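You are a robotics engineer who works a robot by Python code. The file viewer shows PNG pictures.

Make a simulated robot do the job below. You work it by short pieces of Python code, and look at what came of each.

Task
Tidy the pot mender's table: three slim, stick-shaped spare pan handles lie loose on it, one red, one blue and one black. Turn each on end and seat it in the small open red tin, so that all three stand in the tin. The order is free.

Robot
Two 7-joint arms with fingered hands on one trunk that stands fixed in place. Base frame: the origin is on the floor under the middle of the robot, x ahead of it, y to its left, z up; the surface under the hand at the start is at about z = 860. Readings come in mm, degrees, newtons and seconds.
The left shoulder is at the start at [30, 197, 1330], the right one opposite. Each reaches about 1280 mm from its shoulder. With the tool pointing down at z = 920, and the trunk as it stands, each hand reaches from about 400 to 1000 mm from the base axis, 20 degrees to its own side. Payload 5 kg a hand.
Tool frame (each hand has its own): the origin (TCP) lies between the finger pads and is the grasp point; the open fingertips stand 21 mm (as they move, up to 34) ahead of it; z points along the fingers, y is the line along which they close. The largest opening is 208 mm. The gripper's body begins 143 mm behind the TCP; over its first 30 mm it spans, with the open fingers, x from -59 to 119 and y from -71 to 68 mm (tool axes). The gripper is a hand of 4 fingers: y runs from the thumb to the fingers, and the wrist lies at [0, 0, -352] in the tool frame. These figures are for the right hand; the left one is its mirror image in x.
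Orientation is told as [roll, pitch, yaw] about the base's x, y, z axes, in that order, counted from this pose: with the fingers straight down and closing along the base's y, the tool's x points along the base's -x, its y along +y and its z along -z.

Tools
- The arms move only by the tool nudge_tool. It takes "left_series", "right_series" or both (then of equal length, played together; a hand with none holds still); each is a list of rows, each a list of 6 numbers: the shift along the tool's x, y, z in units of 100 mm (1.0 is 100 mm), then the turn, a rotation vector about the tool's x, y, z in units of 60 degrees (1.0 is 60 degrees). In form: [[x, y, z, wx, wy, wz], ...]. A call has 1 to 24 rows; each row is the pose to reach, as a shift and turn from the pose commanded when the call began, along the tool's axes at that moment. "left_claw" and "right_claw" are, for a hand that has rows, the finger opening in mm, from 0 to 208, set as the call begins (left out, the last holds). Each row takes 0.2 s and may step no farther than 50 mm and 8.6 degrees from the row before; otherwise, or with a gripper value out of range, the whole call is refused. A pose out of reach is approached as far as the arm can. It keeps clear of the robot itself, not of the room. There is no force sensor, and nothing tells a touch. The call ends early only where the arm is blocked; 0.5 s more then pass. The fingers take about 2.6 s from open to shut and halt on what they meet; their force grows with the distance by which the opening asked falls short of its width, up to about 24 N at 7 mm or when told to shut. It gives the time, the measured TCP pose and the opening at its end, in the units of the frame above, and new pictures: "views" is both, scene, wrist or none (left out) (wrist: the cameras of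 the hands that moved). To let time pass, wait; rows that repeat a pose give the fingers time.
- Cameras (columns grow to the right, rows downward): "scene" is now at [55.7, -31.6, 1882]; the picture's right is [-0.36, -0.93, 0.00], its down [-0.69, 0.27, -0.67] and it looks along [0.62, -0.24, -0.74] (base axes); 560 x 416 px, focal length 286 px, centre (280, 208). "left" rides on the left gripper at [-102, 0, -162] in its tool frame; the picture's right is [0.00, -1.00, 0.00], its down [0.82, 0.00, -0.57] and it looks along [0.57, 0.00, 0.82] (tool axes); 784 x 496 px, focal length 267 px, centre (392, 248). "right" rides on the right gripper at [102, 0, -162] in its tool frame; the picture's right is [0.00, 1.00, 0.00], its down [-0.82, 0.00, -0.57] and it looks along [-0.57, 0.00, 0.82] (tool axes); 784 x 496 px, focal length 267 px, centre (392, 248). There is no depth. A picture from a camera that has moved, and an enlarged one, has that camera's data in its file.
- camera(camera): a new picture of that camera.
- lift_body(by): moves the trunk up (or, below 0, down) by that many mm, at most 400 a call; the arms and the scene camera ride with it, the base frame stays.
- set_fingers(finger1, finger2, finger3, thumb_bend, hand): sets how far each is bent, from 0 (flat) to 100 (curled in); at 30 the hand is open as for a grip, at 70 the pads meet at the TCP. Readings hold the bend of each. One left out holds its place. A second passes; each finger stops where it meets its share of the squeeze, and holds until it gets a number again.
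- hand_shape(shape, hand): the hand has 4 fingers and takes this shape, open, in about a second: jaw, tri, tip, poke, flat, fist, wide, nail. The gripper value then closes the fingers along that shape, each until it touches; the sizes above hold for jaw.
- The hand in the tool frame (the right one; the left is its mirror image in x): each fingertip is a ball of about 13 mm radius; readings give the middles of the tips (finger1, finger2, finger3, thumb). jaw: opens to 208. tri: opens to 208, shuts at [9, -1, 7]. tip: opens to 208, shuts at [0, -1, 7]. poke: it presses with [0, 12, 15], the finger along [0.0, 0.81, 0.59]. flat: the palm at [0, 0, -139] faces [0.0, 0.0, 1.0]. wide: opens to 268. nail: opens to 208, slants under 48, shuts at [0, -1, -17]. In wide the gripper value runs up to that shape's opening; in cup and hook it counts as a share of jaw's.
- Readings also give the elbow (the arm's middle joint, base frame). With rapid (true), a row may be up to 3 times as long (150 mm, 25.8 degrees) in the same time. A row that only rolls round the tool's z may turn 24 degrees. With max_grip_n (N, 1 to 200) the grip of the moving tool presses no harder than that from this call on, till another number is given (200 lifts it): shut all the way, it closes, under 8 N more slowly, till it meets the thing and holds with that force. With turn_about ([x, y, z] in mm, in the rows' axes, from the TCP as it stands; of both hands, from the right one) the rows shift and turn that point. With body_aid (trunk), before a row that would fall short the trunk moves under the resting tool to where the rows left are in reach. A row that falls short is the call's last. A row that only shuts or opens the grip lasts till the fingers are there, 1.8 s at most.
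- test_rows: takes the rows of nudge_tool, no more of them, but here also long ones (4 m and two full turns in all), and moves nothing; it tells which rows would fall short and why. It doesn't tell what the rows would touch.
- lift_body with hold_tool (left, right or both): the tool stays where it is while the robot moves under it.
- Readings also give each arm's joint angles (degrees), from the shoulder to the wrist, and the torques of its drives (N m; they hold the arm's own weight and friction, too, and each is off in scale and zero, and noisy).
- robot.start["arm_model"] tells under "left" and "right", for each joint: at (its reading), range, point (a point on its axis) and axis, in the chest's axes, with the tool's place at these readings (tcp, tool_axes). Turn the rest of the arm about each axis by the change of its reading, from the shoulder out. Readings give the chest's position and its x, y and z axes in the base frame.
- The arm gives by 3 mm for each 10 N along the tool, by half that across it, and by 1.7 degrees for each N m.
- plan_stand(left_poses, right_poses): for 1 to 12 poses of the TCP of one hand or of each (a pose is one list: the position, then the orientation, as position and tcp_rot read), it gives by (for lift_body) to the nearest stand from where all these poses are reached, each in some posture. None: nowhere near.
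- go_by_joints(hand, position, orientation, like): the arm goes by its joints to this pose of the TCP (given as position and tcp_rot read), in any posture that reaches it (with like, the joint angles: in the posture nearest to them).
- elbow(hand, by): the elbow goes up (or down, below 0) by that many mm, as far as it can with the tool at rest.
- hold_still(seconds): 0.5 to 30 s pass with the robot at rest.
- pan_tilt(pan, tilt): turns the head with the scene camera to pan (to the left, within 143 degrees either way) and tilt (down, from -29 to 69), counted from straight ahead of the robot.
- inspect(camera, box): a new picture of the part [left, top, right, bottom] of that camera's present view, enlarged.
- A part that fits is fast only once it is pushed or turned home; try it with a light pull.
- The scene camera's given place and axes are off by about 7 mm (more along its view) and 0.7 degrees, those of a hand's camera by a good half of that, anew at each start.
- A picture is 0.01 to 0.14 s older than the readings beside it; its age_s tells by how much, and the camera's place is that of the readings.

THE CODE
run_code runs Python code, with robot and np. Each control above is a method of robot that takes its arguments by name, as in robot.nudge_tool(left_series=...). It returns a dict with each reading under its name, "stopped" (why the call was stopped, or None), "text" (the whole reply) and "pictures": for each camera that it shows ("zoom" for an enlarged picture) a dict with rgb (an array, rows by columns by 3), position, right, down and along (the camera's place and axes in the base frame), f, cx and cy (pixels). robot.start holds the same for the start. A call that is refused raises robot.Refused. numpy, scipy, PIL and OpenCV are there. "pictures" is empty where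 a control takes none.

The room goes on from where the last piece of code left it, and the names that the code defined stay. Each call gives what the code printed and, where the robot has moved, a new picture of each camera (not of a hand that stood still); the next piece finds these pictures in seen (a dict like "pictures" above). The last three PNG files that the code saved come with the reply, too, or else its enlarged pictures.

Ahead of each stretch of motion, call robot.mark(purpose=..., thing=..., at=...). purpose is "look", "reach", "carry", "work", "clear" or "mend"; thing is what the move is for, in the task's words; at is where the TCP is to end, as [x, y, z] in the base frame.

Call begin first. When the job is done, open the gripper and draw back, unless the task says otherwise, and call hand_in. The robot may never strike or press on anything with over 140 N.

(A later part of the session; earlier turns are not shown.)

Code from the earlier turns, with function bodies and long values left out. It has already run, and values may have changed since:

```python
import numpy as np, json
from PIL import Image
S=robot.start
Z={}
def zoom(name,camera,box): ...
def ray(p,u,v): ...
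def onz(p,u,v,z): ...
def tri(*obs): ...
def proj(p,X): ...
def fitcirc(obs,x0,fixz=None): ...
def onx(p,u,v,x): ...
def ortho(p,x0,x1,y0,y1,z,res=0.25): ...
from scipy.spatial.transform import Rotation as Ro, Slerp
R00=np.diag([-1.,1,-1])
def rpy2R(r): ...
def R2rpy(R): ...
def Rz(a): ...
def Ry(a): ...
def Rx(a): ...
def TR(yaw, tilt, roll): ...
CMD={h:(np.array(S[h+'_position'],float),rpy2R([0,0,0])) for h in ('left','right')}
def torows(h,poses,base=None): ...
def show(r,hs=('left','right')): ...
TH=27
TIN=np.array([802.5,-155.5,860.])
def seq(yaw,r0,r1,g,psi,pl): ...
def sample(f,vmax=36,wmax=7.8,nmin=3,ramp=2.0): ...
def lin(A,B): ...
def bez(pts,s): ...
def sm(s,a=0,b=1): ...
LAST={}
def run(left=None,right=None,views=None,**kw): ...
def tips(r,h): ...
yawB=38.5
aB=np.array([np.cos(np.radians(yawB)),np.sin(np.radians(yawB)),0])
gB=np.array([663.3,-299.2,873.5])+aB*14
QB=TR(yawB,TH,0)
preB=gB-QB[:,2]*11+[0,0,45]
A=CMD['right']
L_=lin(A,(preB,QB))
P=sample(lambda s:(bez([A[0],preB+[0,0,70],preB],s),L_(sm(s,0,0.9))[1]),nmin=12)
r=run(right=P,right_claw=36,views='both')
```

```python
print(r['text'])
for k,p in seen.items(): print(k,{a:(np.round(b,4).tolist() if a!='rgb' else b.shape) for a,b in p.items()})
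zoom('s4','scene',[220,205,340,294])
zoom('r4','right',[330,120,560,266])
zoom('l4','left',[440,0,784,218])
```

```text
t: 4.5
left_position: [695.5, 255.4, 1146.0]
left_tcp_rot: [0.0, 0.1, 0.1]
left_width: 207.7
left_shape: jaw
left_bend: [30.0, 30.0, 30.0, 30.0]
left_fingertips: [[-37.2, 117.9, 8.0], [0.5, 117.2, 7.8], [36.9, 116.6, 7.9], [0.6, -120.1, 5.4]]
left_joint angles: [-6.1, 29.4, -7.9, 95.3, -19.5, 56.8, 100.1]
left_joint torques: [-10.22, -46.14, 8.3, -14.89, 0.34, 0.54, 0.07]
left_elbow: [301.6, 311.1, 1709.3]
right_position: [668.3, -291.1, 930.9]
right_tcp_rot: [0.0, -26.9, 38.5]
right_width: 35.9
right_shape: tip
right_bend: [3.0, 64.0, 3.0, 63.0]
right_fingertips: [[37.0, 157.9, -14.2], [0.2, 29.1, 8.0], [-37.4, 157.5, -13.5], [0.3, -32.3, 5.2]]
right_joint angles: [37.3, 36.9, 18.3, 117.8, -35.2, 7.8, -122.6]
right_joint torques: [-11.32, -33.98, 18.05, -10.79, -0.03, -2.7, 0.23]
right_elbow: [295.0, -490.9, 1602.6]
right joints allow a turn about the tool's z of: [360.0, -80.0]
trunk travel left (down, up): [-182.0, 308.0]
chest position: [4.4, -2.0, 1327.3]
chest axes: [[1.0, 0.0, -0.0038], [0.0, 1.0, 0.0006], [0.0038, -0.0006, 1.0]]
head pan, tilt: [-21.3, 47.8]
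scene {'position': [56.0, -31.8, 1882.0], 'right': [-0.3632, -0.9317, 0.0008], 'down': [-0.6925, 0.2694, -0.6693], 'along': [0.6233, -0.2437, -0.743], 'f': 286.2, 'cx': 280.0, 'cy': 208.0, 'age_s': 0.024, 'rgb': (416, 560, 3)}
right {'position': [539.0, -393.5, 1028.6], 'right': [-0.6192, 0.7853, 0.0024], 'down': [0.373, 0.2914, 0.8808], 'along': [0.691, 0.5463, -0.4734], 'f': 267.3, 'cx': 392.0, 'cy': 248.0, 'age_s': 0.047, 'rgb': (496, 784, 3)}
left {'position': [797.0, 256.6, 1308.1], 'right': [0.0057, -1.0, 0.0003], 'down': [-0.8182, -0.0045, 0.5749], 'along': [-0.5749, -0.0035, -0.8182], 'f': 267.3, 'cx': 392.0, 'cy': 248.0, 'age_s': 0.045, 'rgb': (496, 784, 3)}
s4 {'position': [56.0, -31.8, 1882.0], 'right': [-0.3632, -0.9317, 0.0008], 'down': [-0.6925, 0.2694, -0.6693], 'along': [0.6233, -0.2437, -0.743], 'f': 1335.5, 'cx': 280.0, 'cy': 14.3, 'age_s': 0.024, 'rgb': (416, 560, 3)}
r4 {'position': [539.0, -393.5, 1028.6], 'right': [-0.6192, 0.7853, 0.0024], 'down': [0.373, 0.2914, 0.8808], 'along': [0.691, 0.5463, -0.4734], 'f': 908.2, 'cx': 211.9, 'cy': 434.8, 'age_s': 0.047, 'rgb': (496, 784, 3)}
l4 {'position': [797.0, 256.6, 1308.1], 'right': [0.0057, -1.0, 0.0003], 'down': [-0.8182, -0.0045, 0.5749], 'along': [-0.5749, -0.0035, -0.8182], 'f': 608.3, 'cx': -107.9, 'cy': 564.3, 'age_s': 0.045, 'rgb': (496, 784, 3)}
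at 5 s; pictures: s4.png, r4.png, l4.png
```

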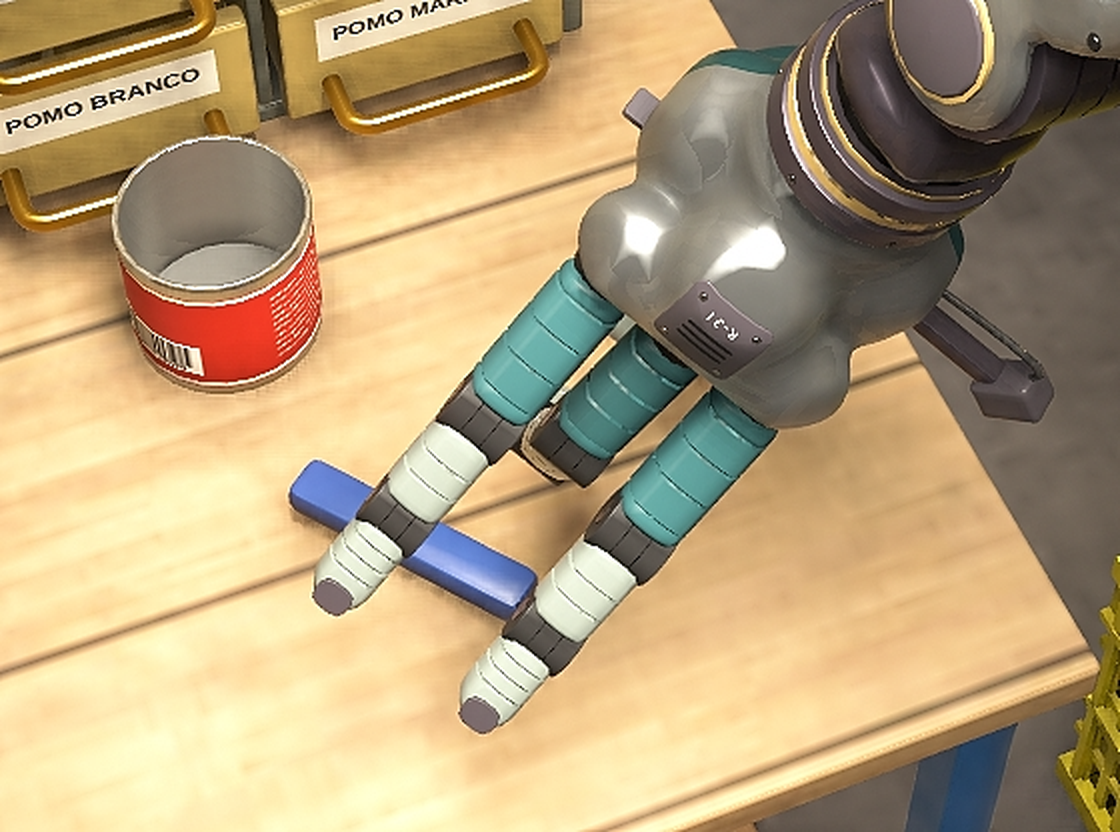

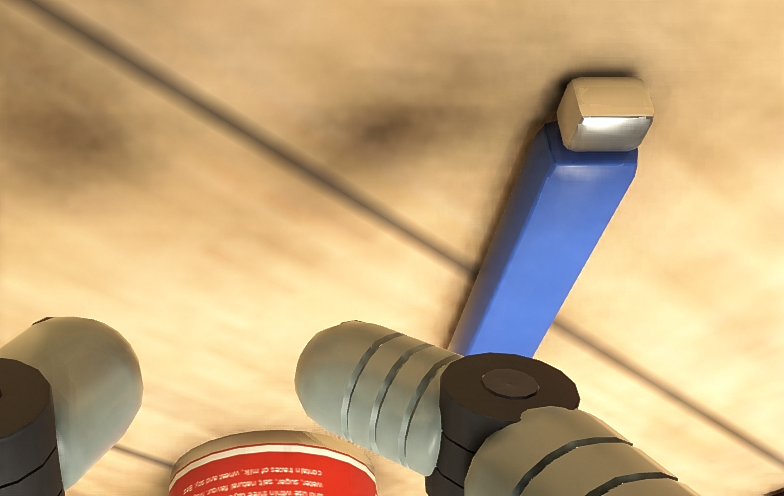

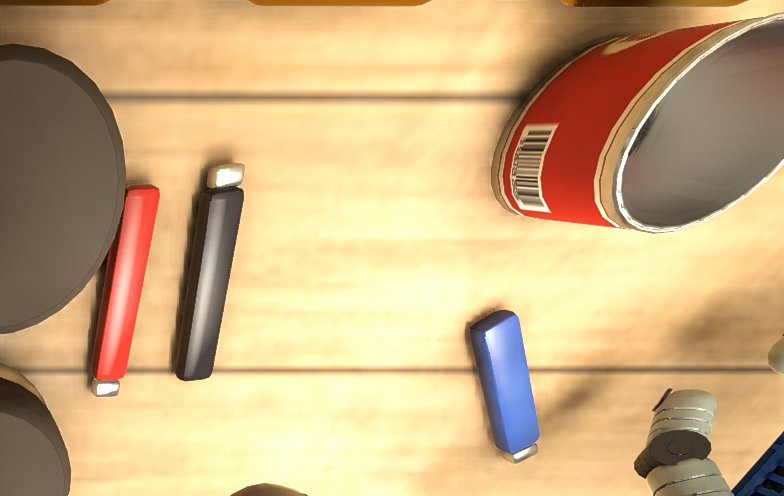

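```python
print('tip',tri((Z['r4'],614,131),(Z['l4'],526,454)))
print('far end',tri((Z['s4'],305/2,477/2),(Z['l4'],504,318)))
print('near plastic top',tri((Z['r4'],596,170),(Z['l4'],524,446)))
for z in (874,876):
  print(z,'scene',[np.round(onz(Z['s4'],u/2,v/2,z),1)[:2].tolist() for u,v in [(316,461),(292,491),(534,570),(512,604)]])
  print(z,'right',[np.round(onz(Z['r4'],u,v,z),1)[:2].tolist() for u,v in [(555,167),(636,172),(468,352),(535,355)]])
  print(z,'left',[np.round(onz(Z['l4'],u,v,z),1)[:2].tolist() for u,v in [(493,325),(518,314),(510,451),(539,440)]])
for z in (858,860,862):
  print(z,'lines',[np.round(onz(Z['r4'],u,v,z),1)[:2].tolist() for u,v in [(35,3),(465,268),(570,333),(778,461),(125,450)]],[np.round(onz(seen['right'],u,v,z),1)[:2].tolist() for u,v in [(165,12),(161,183)]])
print('tips px',[np.round(proj(Z['r4'],t),1) for t in tips(r,'right')[[1,3]]])
zoom('r5','right',[170,170,620,456])
r=robot.camera(camera='right');show(r,['right'])
```

```text
tip (array([ 598.5, -234.1,  874.7]), [0.9, 0.9])
far end (array([ 697.4, -162. ,  870.5]), [1.0, 1.0])
near plastic top (array([ 606.3, -227.4,  875.9]), [0.2, 0.2])
874 scene [[700.5, -167.9], [689.5, -153.4], [614.1, -238.3], [602.1, -223.7]]
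874 right [[612.3, -233.7], [601.5, -217.3], [673.9, -186.3], [662.1, -168.6]]
874 left [[694.1, -154.8], [701.3, -167.7], [601.4, -221.4], [610.6, -238.1]]
876 scene [[699.2, -167.6], [688.3, -153.1], [613.0, -237.9], [601.0, -223.3]]
876 right [[611.3, -235.7], [600.7, -219.6], [672.1, -189.0], [660.5, -171.5]]
876 left [[694.6, -152.9], [701.8, -165.7], [602.3, -219.2], [611.5, -235.9]]
858 lines [[660.2, -344.8], [660.0, -202.2], [660.0, -147.6], [659.7, 5.5], [820.2, -216.5]] [[659.8, -444.9], [819.9, -443.8]]
860 lines [[658.8, -345.4], [658.6, -204.4], [658.6, -150.5], [658.2, 0.8], [816.9, -218.6]] [[658.4, -444.3], [816.6, -443.2]]
862 lines [[657.4, -345.9], [657.1, -206.6], [657.1, -153.4], [656.8, -3.9], [813.6, -220.7]] [[657.0, -443.7], [813.3, -442.6]]
tips px [array([345.9, 376. ]), array([ 62.6, 383.2])]
r5 {'position': [539.0, -393.5, 1028.6], 'right': [-0.6192, 0.7853, 0.0024], 'down': [0.373, 0.2914, 0.8808], 'along': [0.691, 0.5463, -0.4734], 'f': 463.6, 'cx': 386.8, 'cy': 135.3, 'age_s': 0.047, 'rgb': (496, 784, 3)}
t None stopped None
at 5 s; pictures: r5.png
```

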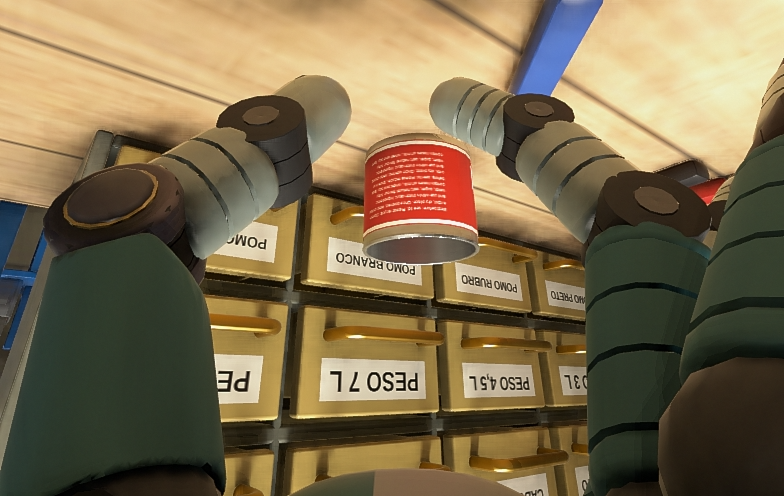

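```python
r=LAST['r']
def toolcam(p,r,h):
    Q=rpy2R(r[h+'_tcp_rot']);o=np.array(r[h+'_position'])
    q=dict(p);q['position']=Q.T@(np.array(p['position'])-o)
    for k in ('right','down','along'): q[k]=Q.T@np.array(p[k])
    return q
q=toolcam(Z['r5'],r,'right');print(q['position'])
for nm,u,v,x in [('thumb knuckle cap',107,198,20),('thumb j2 cap',260,116,16),('f knuckle cap',657,200,16),('f j2 cap',534,109,13),('thumb outer',43,215,0),('thumb outer2',48,262,0),('thumb prox outer low',0,490,0),('thumb mid outer',160,152,0),('thumb j2 outer',218,115,0),('thumb tip outer',285,85,0)]:
    print(nm,np.round(onx(q,u,v,x),1))
c=robot.camera(camera='right')['pictures']['right'];print(c['position'])
zoom('r6','right',[330,120,560,266])
```

```text
[ 102.88730035    0.35206726 -161.75172171]
thumb knuckle cap [ 20.  -73.7 -71. ]
thumb j2 cap [ 16.  -44.4 -24.8]
f knuckle cap [ 16.   73.5 -68.3]
f j2 cap [ 13.   54.2 -16.1]
thumb outer [   0.  -107.8  -56.9]
thumb outer2 [  0.  -95.1 -75.4]
thumb prox outer low [   0.   -72.  -128.7]
thumb mid outer [  0.  -84.2 -24.2]
thumb j2 outer [  0.  -70.3   1.3]
thumb tip outer [  0.  -47.1  27. ]
[ 539.  -393.5 1028.6]
r6 {'position': [539.0, -393.5, 1028.6], 'right': [-0.6192, 0.7853, 0.0024], 'down': [0.373, 0.2914, 0.8808], 'along': [0.691, 0.5463, -0.4734], 'f': 908.2, 'cx': 211.9, 'cy': 434.8, 'age_s': 0.047, 'rgb': (496, 784, 3)}
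at 5 s; pictures: r6.png
```

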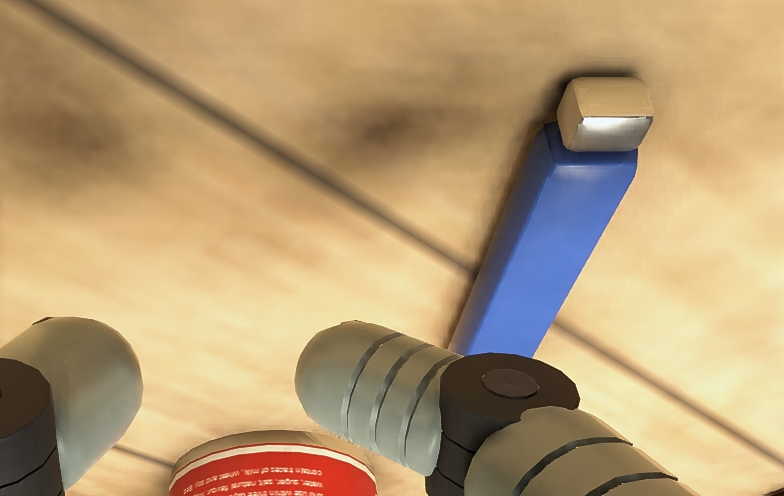

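```python
yawB=38.2;aB=np.array([np.cos(np.radians(yawB)),np.sin(np.radians(yawB)),0])
QB=TR(yawB,TH,0)
PIN=np.array([0,-1.2,7.0])
gB=np.array([607.3,-228.2,873.5])+aB*14
tB=gB-QB@PIN;print(tB)
robot.mark(purpose='reach',thing='blue handle',at=tB.round().tolist())
A=CMD['right'];B=(tB+[0,0,22],QB);L_=lin(A,B)
P=sample(lambda s:(bez([A[0],B[0]+[0,0,24],B[0]],s),L_(s)[1]),vmax=30)
r=run(right=P,views='wrist');print(tips(r,'right'))
zoom('r7','right',[300,140,490,260])
```

```text
[ 615.06250548 -220.56451495  879.73704567]
right rows 6 cmd [ 615.1 -220.6  901.7] pos err [-0.6  0.1  2.7] rot err [-0.1 -0.1  0.4]
t 6.2 stopped None
  right position [614.5, -220.5, 904.4]
  right tcp_rot [-0.1, -27.0, 38.6]
  right width 35.4
  right bend [0.0, 63.0, 0.0, 63.0]
  right fingertips [[36.6, 165.4, -19.9], [-0.3, 29.9, 7.7], [-36.7, 164.2, -19.9], [0.2, -32.2, 5.9]]
  right joint angles [19.1, 37.0, 0.9, 127.9, -33.6, -6.8, -116.7]
  right joint torques [-12.49, -30.69, 14.68, -7.56, -0.25, -2.7, 0.14]
  right elbow [336.3, -418.6, 1628.8]
[[ 478.8 -117.1  905.3]
 [ 598.8 -194.8  897.6]
 [ 530.6  -77.3  938.5]
 [ 636.5 -244.1  899.1]]
r7 {'position': [484.5, -321.8, 1002.7], 'right': [-0.6183, 0.7859, 0.0001], 'down': [0.3711, 0.2918, 0.8816], 'along': [0.6927, 0.5452, -0.4721], 'f': 1103.1, 'cx': 379.6, 'cy': 446.1, 'age_s': 0.016, 'rgb': (496, 784, 3)}
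at 6 s; pictures: scene, right, r7.png
```

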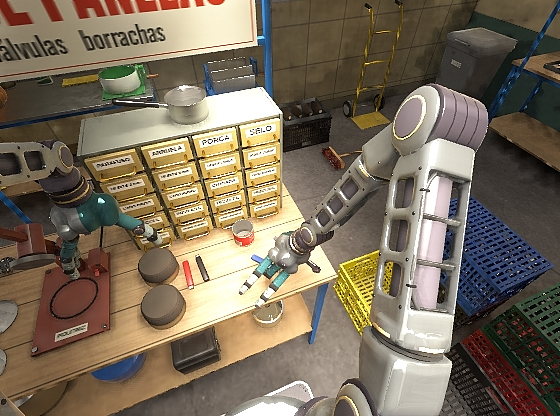

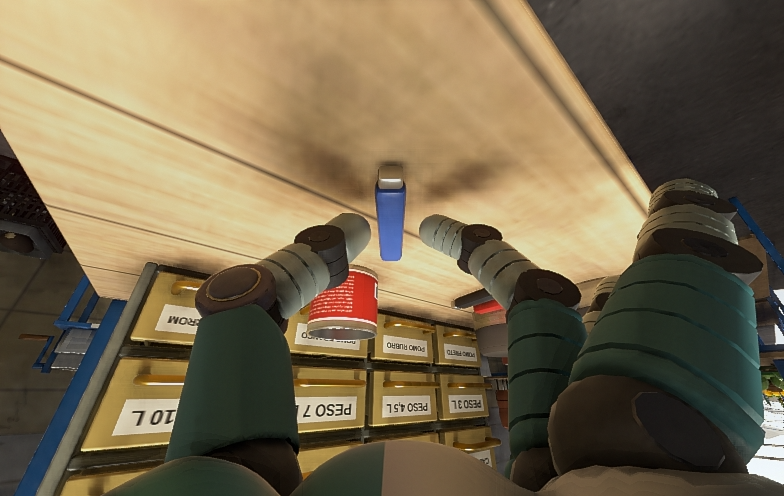

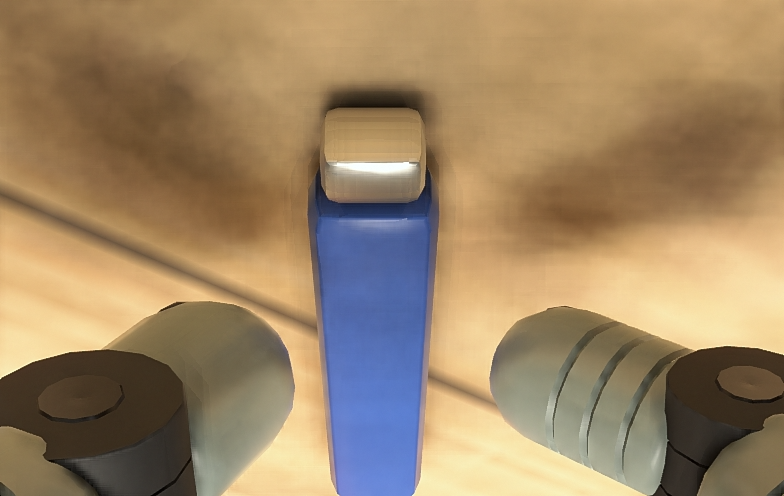

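```python
print('top edge',tri((Z['r6'],582,117),(Z['r7'],329,162)),tri((Z['r6'],650,117),(Z['r7'],418,162)))
print('bot edge',tri((Z['r6'],578,78),(Z['r7'],334,108)),tri((Z['r6'],640,78),(Z['r7'],414,108)))
print('plastic corner',tri((Z['r6'],555,167),(Z['r7'],318,219)),tri((Z['r6'],635,168),(Z['r7'],429,219)))
q=toolcam(Z['r7'],r,'right')
print([np.round(proj(q,t),1) for t in np.array(r['right_fingertips'])[[1,3]]])
```

```text
top edge (array([ 600.3, -241.4,  873.3]), [0.0, 0.0]) (array([ 591.1, -229.7,  873.3]), [0.0, 0.0])
bot edge (array([ 598.8, -241.8,  862.5]), [0.1, 0.1]) (array([ 590.1, -231.2,  862.8]), [0.1, 0.1])
plastic corner (array([ 611.3, -235.8,  875.7]), [0.3, 0.3]) (array([ 600.8, -218.9,  873.8]), [0.3, 0.3])
[array([541.9, 372.9]), array([194.6, 377.4])]
at 6 s; pictures: none, as the robot has not moved
```

```python
A=CMD['right'];B=(A[0]-QB[:,1]*3.2+[0,0,-25.0],QB)
P=sample(lambda s:(bez([A[0],B[0]+[0,0,14],B[0]],s),QB),vmax=12)
r=run(right=P);print(tips(r,'right'))
zoom('r8','right',[300,140,490,260])
r=run(right=[CMD['right']],right_claw=0,max_grip_n=18);print(tips(r,'right'))
zoom('r9','right',[300,140,490,260])
```

```text
right rows 5 cmd [ 617.  -223.1  876.7] pos err [1.  0.8 7.9] rot err [-0.4 -0.8 -0.2]
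t 7.7 stopped None
  right position [618.0, -222.3, 884.6]
  right tcp_rot [-0.9, -27.4, 38.4]
  right width 36.1
  right bend [0.0, 64.0, 0.0, 63.0]
  right fingertips [[36.6, 165.4, -19.9], [-0.3, 29.9, 7.7], [-37.2, 163.7, -19.1], [-0.6, -31.0, 5.6]]
  right joint angles [17.5, 39.7, -2.0, 127.1, -33.0, -10.2, -117.3]
  right joint torques [-11.08, -24.91, 10.26, -2.64, -0.12, -0.52, 0.09]
  right elbow [350.3, -410.9, 1614.8]
[[ 483.4 -117.6  883.1]
 [ 602.7 -196.5  877.5]
 [ 536.1  -78.   916.4]
 [ 639.6 -244.9  880.3]]
r8 {'position': [486.7, -323.2, 981.6], 'right': [-0.612, 0.7909, -0.0114], 'down': [0.3626, 0.2932, 0.8846], 'along': [0.7029, 0.5372, -0.4662], 'f': 1103.1, 'cx': 379.6, 'cy': 446.1, 'age_s': 0.028, 'rgb': (496, 784, 3)}
right rows 1 cmd [ 617.  -223.1  876.7] pos err [ 2.2 -0.5  8. ] rot err [-0.6 -0.8 -0.3]
t 8.4 stopped None
  right position [619.2, -223.6, 884.7]
  right tcp_rot [-1.1, -27.3, 38.4]
  right width 23.3
  right bend [0.0, 66.0, 0.0, 65.0]
  right fingertips [[36.6, 165.4, -19.9], [-0.5, 24.6, 8.7], [-37.2, 163.7, -19.1], [-0.5, -28.4, 6.4]]
  right joint angles [17.1, 39.6, -2.4, 127.1, -32.8, -10.3, -117.3]
  right joint torques [-11.19, -23.61, 12.59, -0.28, -0.35, 0.25, 0.21]
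  right elbow [353.5, -406.7, 1613.1]
[[ 484.7 -118.7  882.8]
 [ 607.7 -201.6  876.8]
 [ 537.5  -79.1  915.9]
 [ 639.4 -244.   879.7]]
r9 {'position': [487.3, -324.5, 982.8], 'right': [-0.6105, 0.7918, -0.0177], 'down': [0.36, 0.2974, 0.8843], 'along': [0.7054, 0.5335, -0.4667], 'f': 1103.1, 'cx': 379.6, 'cy': 446.1, 'age_s': 0.029, 'rgb': (496, 784, 3)}
at 8 s; pictures: scene, right, r8.png, r9.png
```

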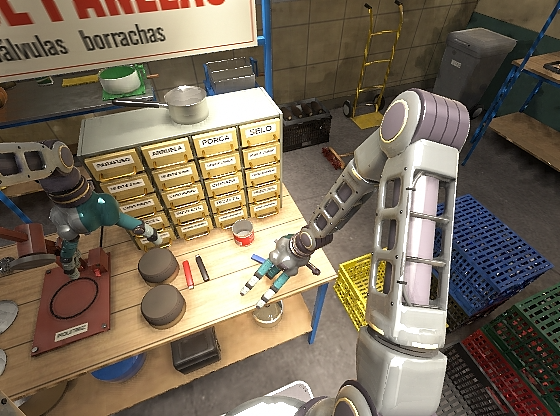

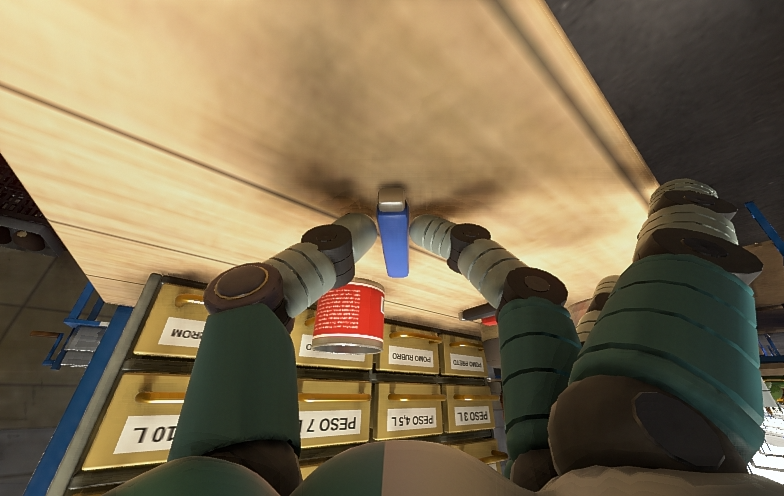

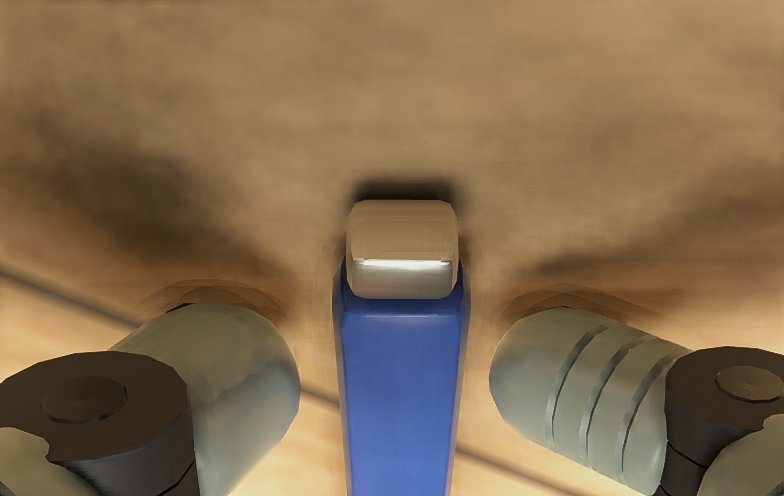

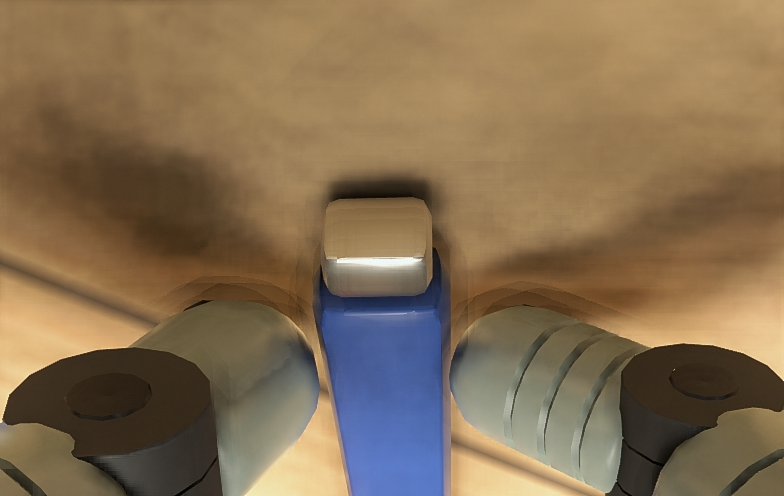

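```python
p=robot.camera(camera='left')['pictures']['left'];c=proj(p,[630,-212,875]);print(c)
zoom('l5','left',[int(c[0])-65,int(c[1])-45,int(c[0])+65,int(c[1])+38])
zoom('s5','scene',[225,230,318,299])
T=tips(r,'right')
im=Z['l5']['rgb'].astype(np.uint8).copy()
for t in T[[1,3]]:
    u=proj(Z['l5'],t);d=(t-Z['l5']['position'])@np.array(Z['l5']['along']);print(u,13*Z['l5']['f']/d)
```

```text
[668.67701097 182.71987017]
l5 {'position': [796.7, 256.9, 1308.1], 'right': [0.0057, -1.0, 0.0004], 'down': [-0.8184, -0.0044, 0.5746], 'along': [-0.5746, -0.0036, -0.8184], 'f': 1597.6, 'cx': -1257.3, 'cy': 663.3, 'age_s': 0.028, 'rgb': (496, 784, 3)}
s5 {'position': [55.0, -31.4, 1882.1], 'right': [-0.3633, -0.9317, 0.0009], 'down': [-0.6921, 0.2692, -0.6697], 'along': [0.6237, -0.244, -0.7426], 'f': 1723.2, 'cx': 331.2, 'cy': -132.2, 'age_s': 0.039, 'rgb': (416, 560, 3)}
[319.69052671 349.00572206] 44.835142213112775
[546.10785888 247.58173815] 46.90436138201558
at 8 s; pictures: l5.png, s5.png
```

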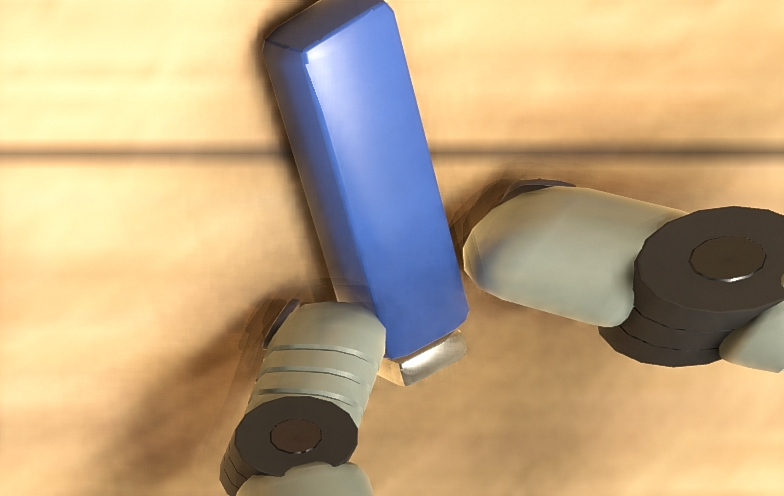

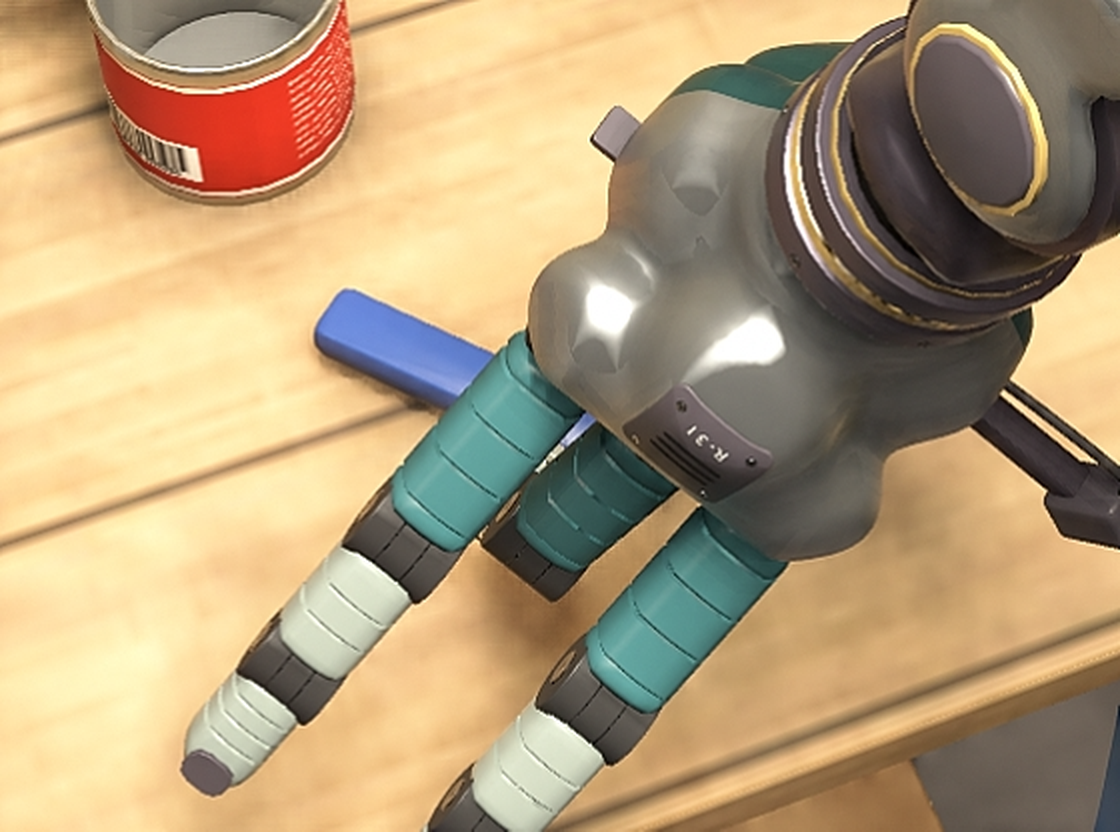

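```python
robot.mark(purpose='carry',thing='blue handle',at=[826,-155,965])
A=CMD['right']
P=[(A[0]+[0,0,d],QB) for d in (4,9,16,24,32,38)]
r=run(right=P);print(tips(r,'right'))
zoom('r10','right',[300,140,490,260])
zoom('l6','left',[int(c[0])-45,int(c[1])-55,int(c[0])+85,int(c[1])+28])
```

```text
right rows 6 cmd [ 617.  -223.1  914.7] pos err [-0.7  0.3  3. ] rot err [-0.3  0.  -0.2]
t 10.2 stopped None
  right position [616.3, -222.8, 917.7]
  right tcp_rot [-0.2, -26.8, 38.1]
  right width 19.7
  right bend [25.0, 67.0, 24.0, 65.0]
  right fingertips [[36.6, 124.0, 6.0], [0.1, 19.8, 7.7], [-36.9, 126.5, 5.6], [0.0, -25.5, 4.5]]
  right joint angles [19.6, 35.5, 1.8, 128.1, -34.4, -5.5, -115.4]
  right joint torques [-12.15, -30.41, 14.15, -7.78, -0.16, -3.08, 0.16]
  right elbow [325.4, -419.8, 1637.7]
[[ 516.4 -143.6  895.5]
 [ 606.8 -205.1  910.7]
 [ 566.3 -101.3  928.9]
 [ 633.6 -241.7  913.8]]
r10 {'position': [485.4, -324.6, 1015.1], 'right': [-0.6127, 0.7904, 0.0012], 'down': [0.3738, 0.2884, 0.8816], 'along': [0.6964, 0.5406, -0.472], 'f': 1103.1, 'cx': 379.6, 'cy': 446.1, 'age_s': 0.031, 'rgb': (496, 784, 3)}
l6 {'position': [797.1, 257.0, 1307.9], 'right': [0.0058, -1.0, 0.0008], 'down': [-0.8181, -0.0043, 0.575], 'along': [-0.575, -0.0039, -0.8181], 'f': 1597.6, 'cx': -1376.9, 'cy': 723.1, 'age_s': 0.03, 'rgb': (496, 784, 3)}
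at 10 s; pictures: scene, right, r10.png, l6.png
```

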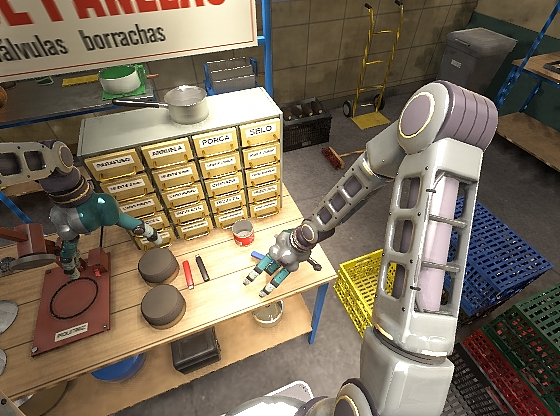

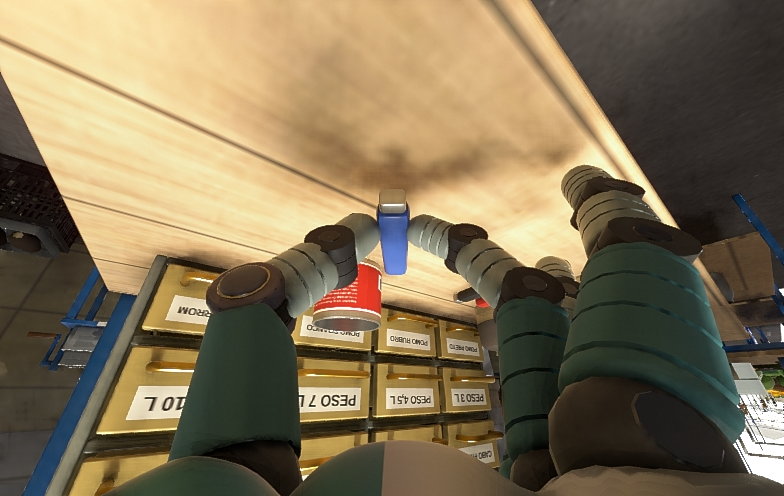

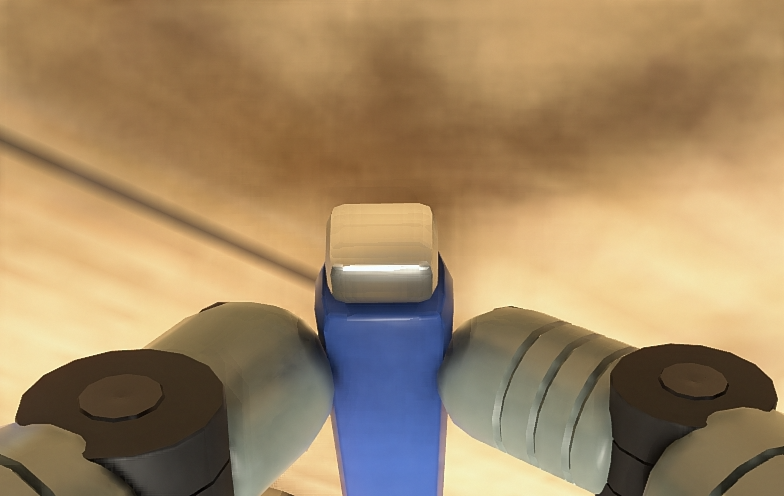

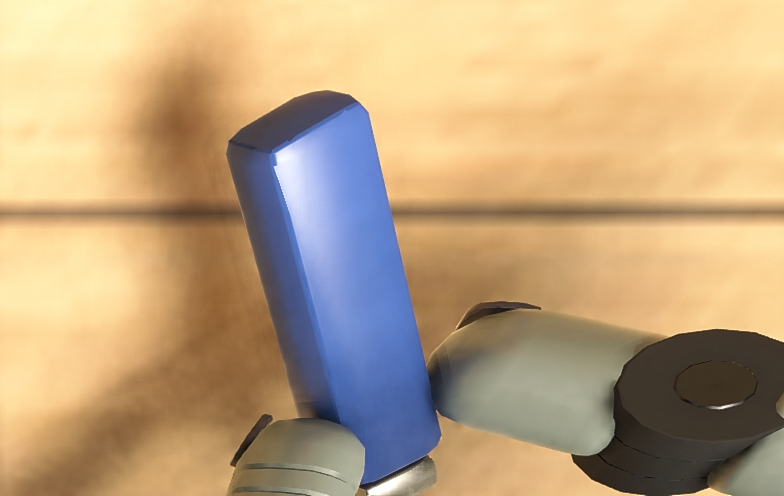

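```python
def handpts(h,claw=20):
    sx=1 if h=='right' else -1
    pts={'idle1':([37*sx,125,6],16),'idle3':([-37*sx,125,6],16),'idle1o':([37*sx,164,-19],16),'idle3o':([-37*sx,164,-19],16),'tknuck':([0,-76,-69],24),'fknuck':([0,74,-68],22),'cam':([105*sx,0,-160],25),'tip':([0,0,7],18),'wrist':([0,0,-352],60)}
    return pts
def clear(h,P,extra={}):
    pts=dict(handpts(h));pts.update(extra)
    for k,(v,rad) in pts.items():
        W=np.array([p+Q@np.array(v,float) for p,Q in P])
        dt=np.hypot(W[:,0]-TIN[0],W[:,1]-TIN[1])-44.5;dz=W[:,2]-937
        d=np.where((dt>0)&(dz>0),np.hypot(dt,dz),np.maximum(dt,dz))-rad
        print(f'{k:8s} minz {W[:,2].min()-rad-860:6.0f} to pulls {853-W[:,0].max()-rad:6.0f} to tin {d.min():6.0f} y {W[:,1].min():5.0f}..{W[:,1].max():5.0f}')
footB=np.array([-85,-2.8,59.4])
psiB=-8;QP=TR(psiB,62,180)
hov=np.array([826,-157.5,955.])-QP@footB;print(hov)
A=CMD['right']
def f(s):
    u=s
    return bez([A[0],A[0]+[0,0,130],[690,-190,1075],hov],s),TR(yawB+(psiB-yawB)*u,TH+(62-TH)*u,180*u)
PB=sample(f,wmax=8.2);print(len(PB))
clear('right',PB,{'foot':(footB,13)})
print(robot.test_rows(right_series=torows('right',PB[:24]))['text'])
print(onz(Z['l2'],600,9,895),onz(Z['l2'],250,8,895))
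```

```text
[ 813.19036906 -158.52724098 1057.93715622]
29
idle1    minz     22 to pulls     19 to tin    145 y  -285..  -91
idle3    minz     55 to pulls     53 to tin    102 y  -301..  -96
idle1o   minz     44 to pulls     31 to tin    183 y  -321..  -62
idle3o   minz     78 to pulls     49 to tin    140 y  -336..  -66
tknuck   minz     95 to pulls     66 to tin    132 y  -313..  -75
fknuck   minz     98 to pulls     88 to tin    137 y  -238.. -168
cam      minz    127 to pulls    106 to tin    266 y  -323.. -111
tip      minz     34 to pulls     16 to tin    100 y  -221.. -159
wrist    minz    303 to pulls    288 to tin    324 y  -322.. -115
foot     minz     31 to pulls     14 to tin      5 y  -274.. -158
every row is in reach
right fingertips at the last pose, as now bent (base frame): [[812.0, -265.0, 1137.0], [770.0, -190.0, 1069.0], [775.0, -302.0, 1084.0], [756.0, -149.0, 1052.0]]
[ 853.10792839 -117.51210124  895.        ] [852.55216427  28.84680418 895.        ]
at 10 s; pictures: scene
```

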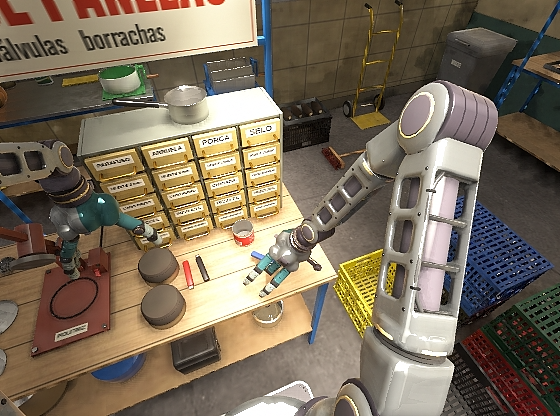

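```python
A=CMD['right'];E1=np.array([730,-180,1062.])
def f(s): return bez([A[0],A[0]+[0,0,120],E1],s),TR(yawB+(24-yawB)*s,TH+(62-TH)*s,180*s)
PB=sample(f,wmax=8.5,ramp=1.4);print(len(PB))
clear('right',PB,{'foot':(footB,13)})
if len(PB)<=24:
    r=run(right=PB,views='both');print(tips(r,'right'))
```

```text
25
idle1    minz     23 to pulls     35 to tin    143 y  -285..  -95
idle3    minz     57 to pulls     65 to tin    118 y  -303..  -97
idle1o   minz     46 to pulls     40 to tin    180 y  -330..  -68
idle3o   minz     80 to pulls     57 to tin    157 y  -346..  -68
tknuck   minz     94 to pulls    186 to tin    159 y  -316.. -135
fknuck   minz     98 to pulls    126 to tin    168 y  -273.. -173
cam      minz    127 to pulls    182 to tin    293 y  -322.. -167
tip      minz     34 to pulls     99 to tin    106 y  -221.. -177
wrist    minz    307 to pulls    304 to tin    368 y  -340.. -306
foot     minz     32 to pulls    100 to tin     17 y  -266.. -165
at 10 s; pictures: none, as the robot has not moved
```

```python
def f(s): return bez([A[0],A[0]+[0,0,130],E1],s),TR(yawB+(29-yawB)*s,TH+(62-TH)*s,180*s)
PB=sample(f,wmax=8.5,ramp=1.4);print(len(PB))
assert len(PB)<=24
r=run(right=PB,views='both');print(tips(r,'right'))
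```

```text
24
right rows 24 cmd [ 730. -180. 1062.] pos err [-1.4  1.8  2.6] rot err [ 0.2  0.1 -0. ]
t 15.6 stopped None
  right position [728.6, -178.2, 1064.6]
  right tcp_rot [-0.4, 62.0, -151.4]
  right width 20.3
  right bend [26.0, 67.0, 26.0, 65.0]
  right fingertips [[36.6, 124.0, 6.0], [0.1, 19.8, 7.7], [-37.8, 123.4, 6.0], [0.0, -25.5, 4.5]]
  right joint angles [76.3, 67.0, 69.2, 132.1, 25.2, -28.0, -23.9]
  right joint torques [-8.94, -24.28, 33.58, 3.1, -1.72, 2.08, -0.19]
  right elbow [173.8, -654.8, 1350.3]
[[ 808.3 -275.9 1093.7]
 [ 744.2 -192.2 1061. ]
 [ 777.4 -292.1 1028. ]
 [ 719.7 -154.  1062.6]]
at 16 s; pictures: scene, right
```

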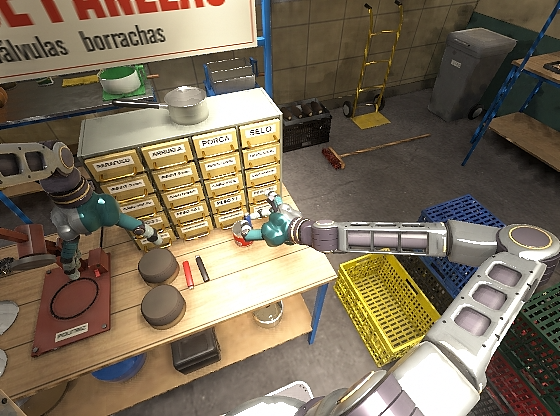

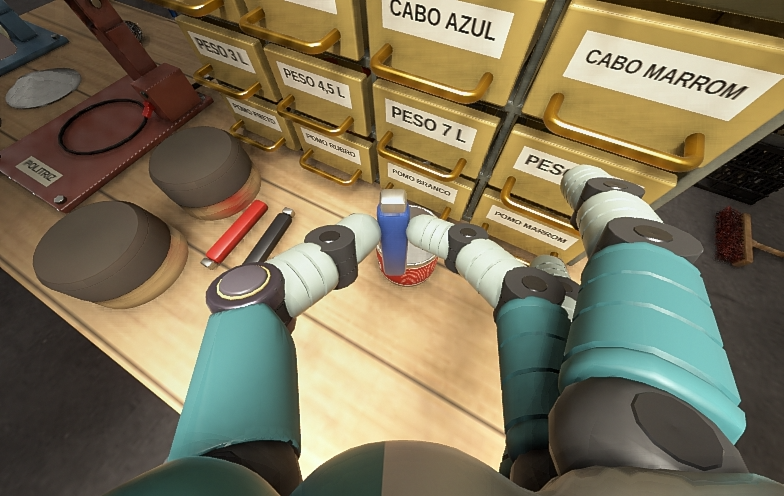

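```python
zoom('r11','right',[300,175,490,295])
p=robot.camera(camera='left')['pictures']['left'];Image.fromarray(p['rgb'].astype(np.uint8)).save('lf.png')
zoom('s6','scene',[215,185,308,254])
```

```text
r11 {'position': [645.0, -224.8, 1230.2], 'right': [0.4831, -0.8755, -0.0065], 'down': [-0.7815, -0.428, -0.454], 'along': [0.3946, 0.2244, -0.891], 'f': 1103.1, 'cx': 379.6, 'cy': 301.6, 'age_s': 0.039, 'rgb': (496, 784, 3)}
s6 {'position': [55.5, -32.2, 1884.5], 'right': [-0.3633, -0.9317, 0.0006], 'down': [-0.6923, 0.2696, -0.6694], 'along': [0.6235, -0.2436, -0.7429], 'f': 1723.2, 'cx': 391.4, 'cy': 138.8, 'age_s': 0.016, 'rgb': (416, 560, 3)}
at 16 s; pictures: r11.png, lf.png, s6.png
```

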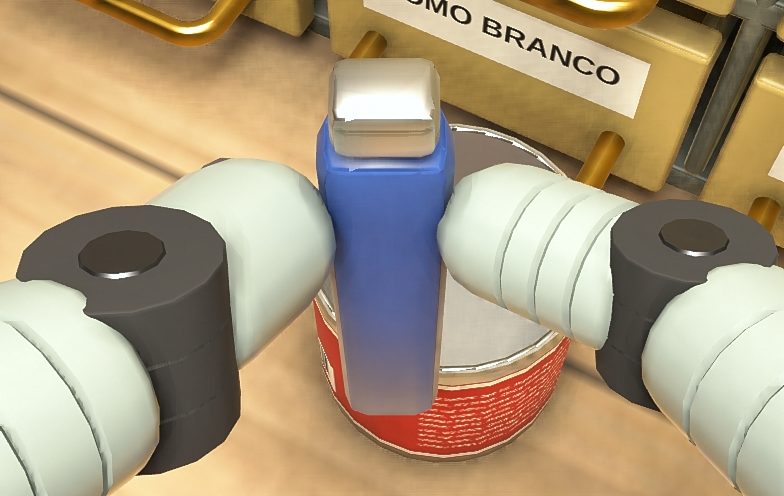

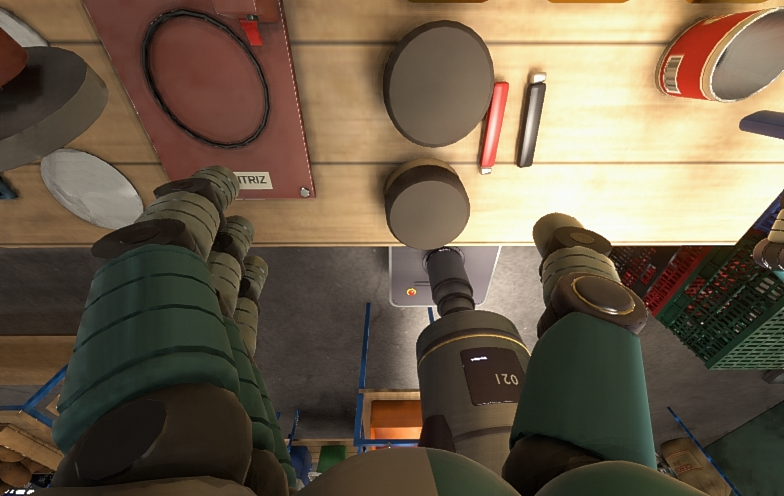

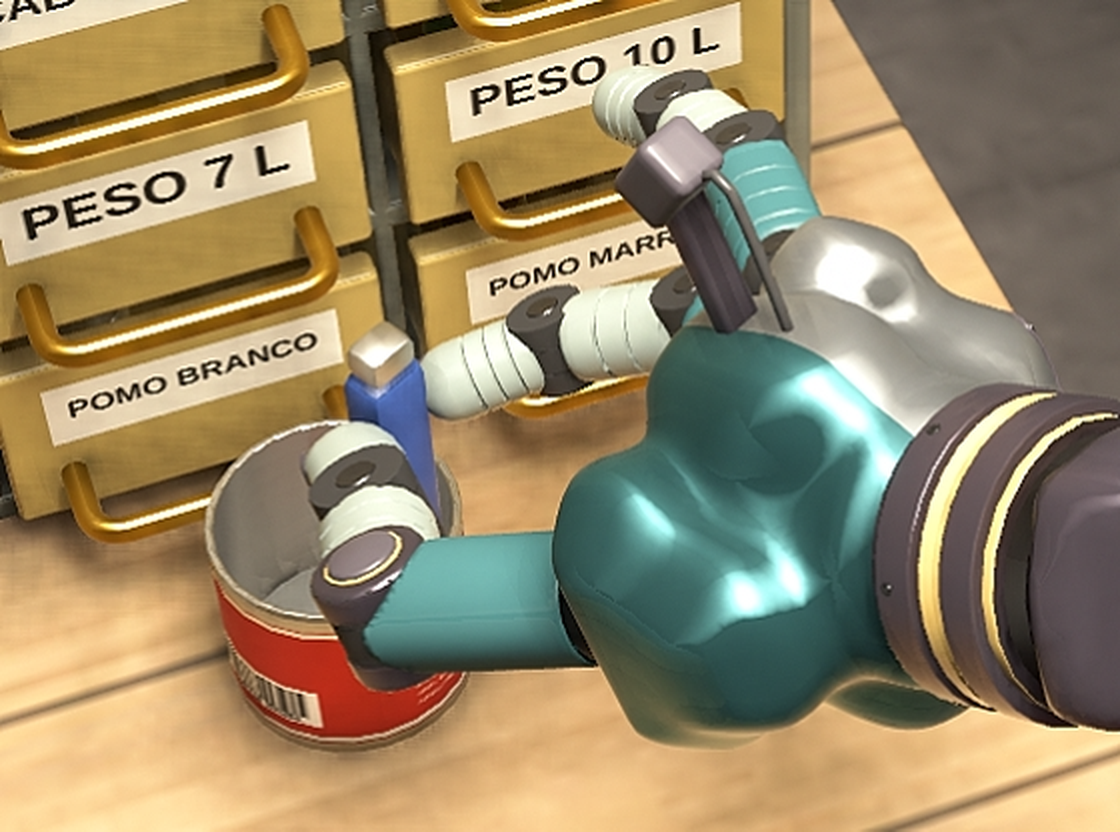

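```python
zoom('l7','left',[654,60,784,142])
def inhand(p,r,h,near,far,a_t,L=114):
    q=toolcam(p,r,h);o,d1=ray(q,*near);o,d2=ray(q,*far)
    M=np.stack([-d1,d2],1);t=np.linalg.lstsq(M[[0,2]],(a_t*L)[[0,2]],rcond=None)[0]
    return o+d1*t[0],o+d2*t[1]
th=np.radians(27.3);a_t=np.array([-np.cos(th),0,np.sin(th)]);dn=np.array([np.sin(th),0,np.cos(th)])
n_,f_=inhand(Z['r11'],r,'right',(386,170),(390,413),a_t);print(n_,f_,'foot',f_+dn*7.5)
Qm=rpy2R(r['right_tcp_rot']);pm=np.array(r['right_position'])
print('foot world',pm+Qm@(f_+dn*7.5),'top',pm+Qm@(n_+dn*7.5-a_t*13))
print('top tri',tri((Z['r11'],385,90),(Z['s6'],380/2,345/2)))
obs=[(Z['r11'],u,v) for u,v in [(455,125),(510,137),(555,170),(560,340),(510,367),(445,376),(320,300)]]
print(fitcirc(obs,[800,-155,44],937))
print(fitcirc([(Z['r11'],u,v) for u,v in [(330,395),(370,440),(440,461),(510,440),(555,395)]],[800,-155,44],861))
```

```text
l7 {'position': [797.3, 256.3, 1308.5], 'right': [0.0057, -1.0, 0.0002], 'down': [-0.8183, -0.0045, 0.5747], 'along': [-0.5747, -0.0034, -0.8183], 'f': 1612.3, 'cx': -1580.1, 'cy': 1134.5, 'age_s': 0.038, 'rgb': (496, 784, 3)}
[ 8.84921752  0.47537332 10.12639466] [-92.453147     1.76480654  62.41244387] foot [-89.01327534   1.76480654  69.07707312]
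foot world [ 746.08141177 -170.12958044  953.57122746] top [ 747.01520917 -168.61502361 1080.56530913]
top tri (array([ 745.5, -169.4, 1083.8]), [0.8, 0.8])
(array([ 802.7, -160.6,   44.2]), array([ 0.4,  0.4, -1. ,  0.7, -0.1, -0.2, -0.1]))
(array([ 804.5, -159.5,   45.5]), array([-0.3,  0.3,  0.3, -0.7,  0.4]))
at 16 s; pictures: l7.png
```

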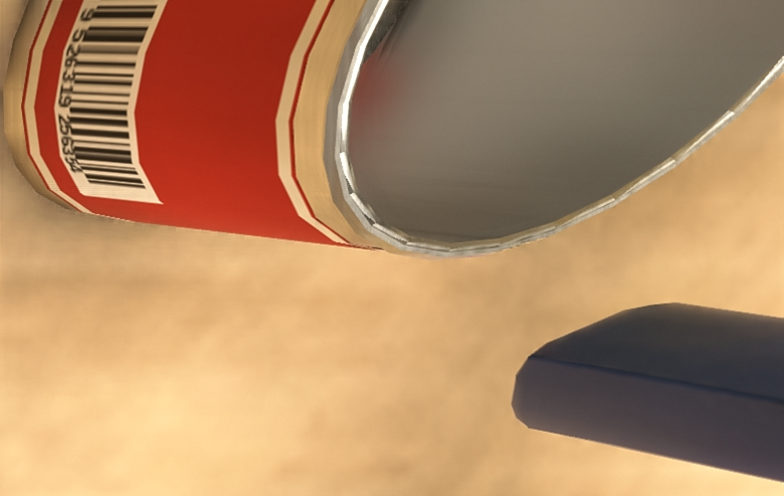

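```python
footB=np.array([-87.3,1.8,66.5])
fw=pm+Qm@footB;print(fw)
hd=np.array([np.cos(np.radians(29)),np.sin(np.radians(29)),0]);lf=np.array([-hd[1],hd[0],0])
print([np.round(proj(Z['l7'],fw+hd*a+lf*b+[0,0,0]),0) for a,b in [(7,9.5),(-7,9.5),(7,-9.5)]])
TINR=np.array([803,-160.5,860.])
QP=TR(-8,62,180)
err=np.array([-1.0,1.0,2.6])
hov=np.array([803+23,-161.5,950.])-QP@footB-err;print(hov)
A=CMD['right'];L_=lin(A,(hov,QP))
P=sample(lambda s:(bez([A[0],(A[0]+hov)/2+[5,0,10],hov],s),L_(s)[1]),vmax=22,wmax=7)
clear('right',P,{'foot':(footB,3)})
r=run(right=P,views='both');print(tips(r,'right'))
zoom('r12','right',[290,170,500,303])
zoom('s7','scene',[205,175,298,244])
```

```text
[ 744.81552072 -170.88034165  956.29367752]
[array([519., 331.]), array([506., 399.]), array([639., 280.])]
[ 809.6919224  -158.2498187  1055.70118378]
idle1    minz    210 to pulls     20 to tin    156 y  -288.. -280
idle3    minz    144 to pulls     54 to tin    101 y  -296.. -280
idle1o   minz    221 to pulls     27 to tin    185 y  -330.. -321
idle3o   minz    156 to pulls     58 to tin    140 y  -341.. -316
tknuck   minz    204 to pulls     69 to tin    134 y  -140..  -75
fknuck   minz    206 to pulls     91 to tin    136 y  -272.. -223
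cam      minz    339 to pulls    109 to tin    264 y  -222.. -145
tip      minz    174 to pulls     19 to tin     97 y  -176.. -159
wrist    minz    301 to pulls    291 to tin    324 y  -322.. -115
foot     minz     84 to pulls     23 to tin      7 y  -173.. -163
right rows 8 cmd [ 809.7 -158.2 1055.7] pos err [-2.2  0.9  4.1] rot err [ 0.2 -0.1 -0. ]
t 17.7 stopped None
  right position [807.5, -157.3, 1059.8]
  right tcp_rot [-0.4, 62.1, 171.6]
  right width 20.7
  right bend [25.0, 68.0, 26.0, 65.0]
  right fingertips [[36.6, 124.0, 6.0], [0.1, 19.8, 7.7], [-37.2, 123.6, 6.9], [0.0, -25.5, 4.5]]
  right joint angles [52.0, 85.9, 70.3, 127.9, 14.2, -86.6, -3.4]
  right joint torques [-13.06, -28.51, 32.98, 7.3, -3.92, 0.11, -0.07]
  right elbow [356.8, -537.5, 1224.2]
[[ 812.3 -283.3 1088.9]
 [ 811.5 -177.9 1056.2]
 [ 779.  -278.  1023.3]
 [ 815.  -132.6 1057.8]]
r12 {'position': [711.5, -143.1, 1225.8], 'right': [-0.1421, -0.9898, -0.0064], 'down': [-0.88, 0.1292, -0.4571], 'along': [0.4534, -0.0594, -0.8893], 'f': 997.0, 'cx': 380.8, 'cy': 290.9, 'age_s': 0.042, 'rgb': (496, 784, 3)}
s7 {'position': [56.4, -31.0, 1880.7], 'right': [-0.3632, -0.9317, 0.0013], 'down': [-0.6926, 0.2691, -0.6692], 'along': [0.6232, -0.244, -0.7431], 'f': 1723.2, 'cx': 451.6, 'cy': 199.0, 'age_s': 0.019, 'rgb': (416, 560, 3)}
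at 18 s; pictures: scene, right, r12.png, s7.png
```

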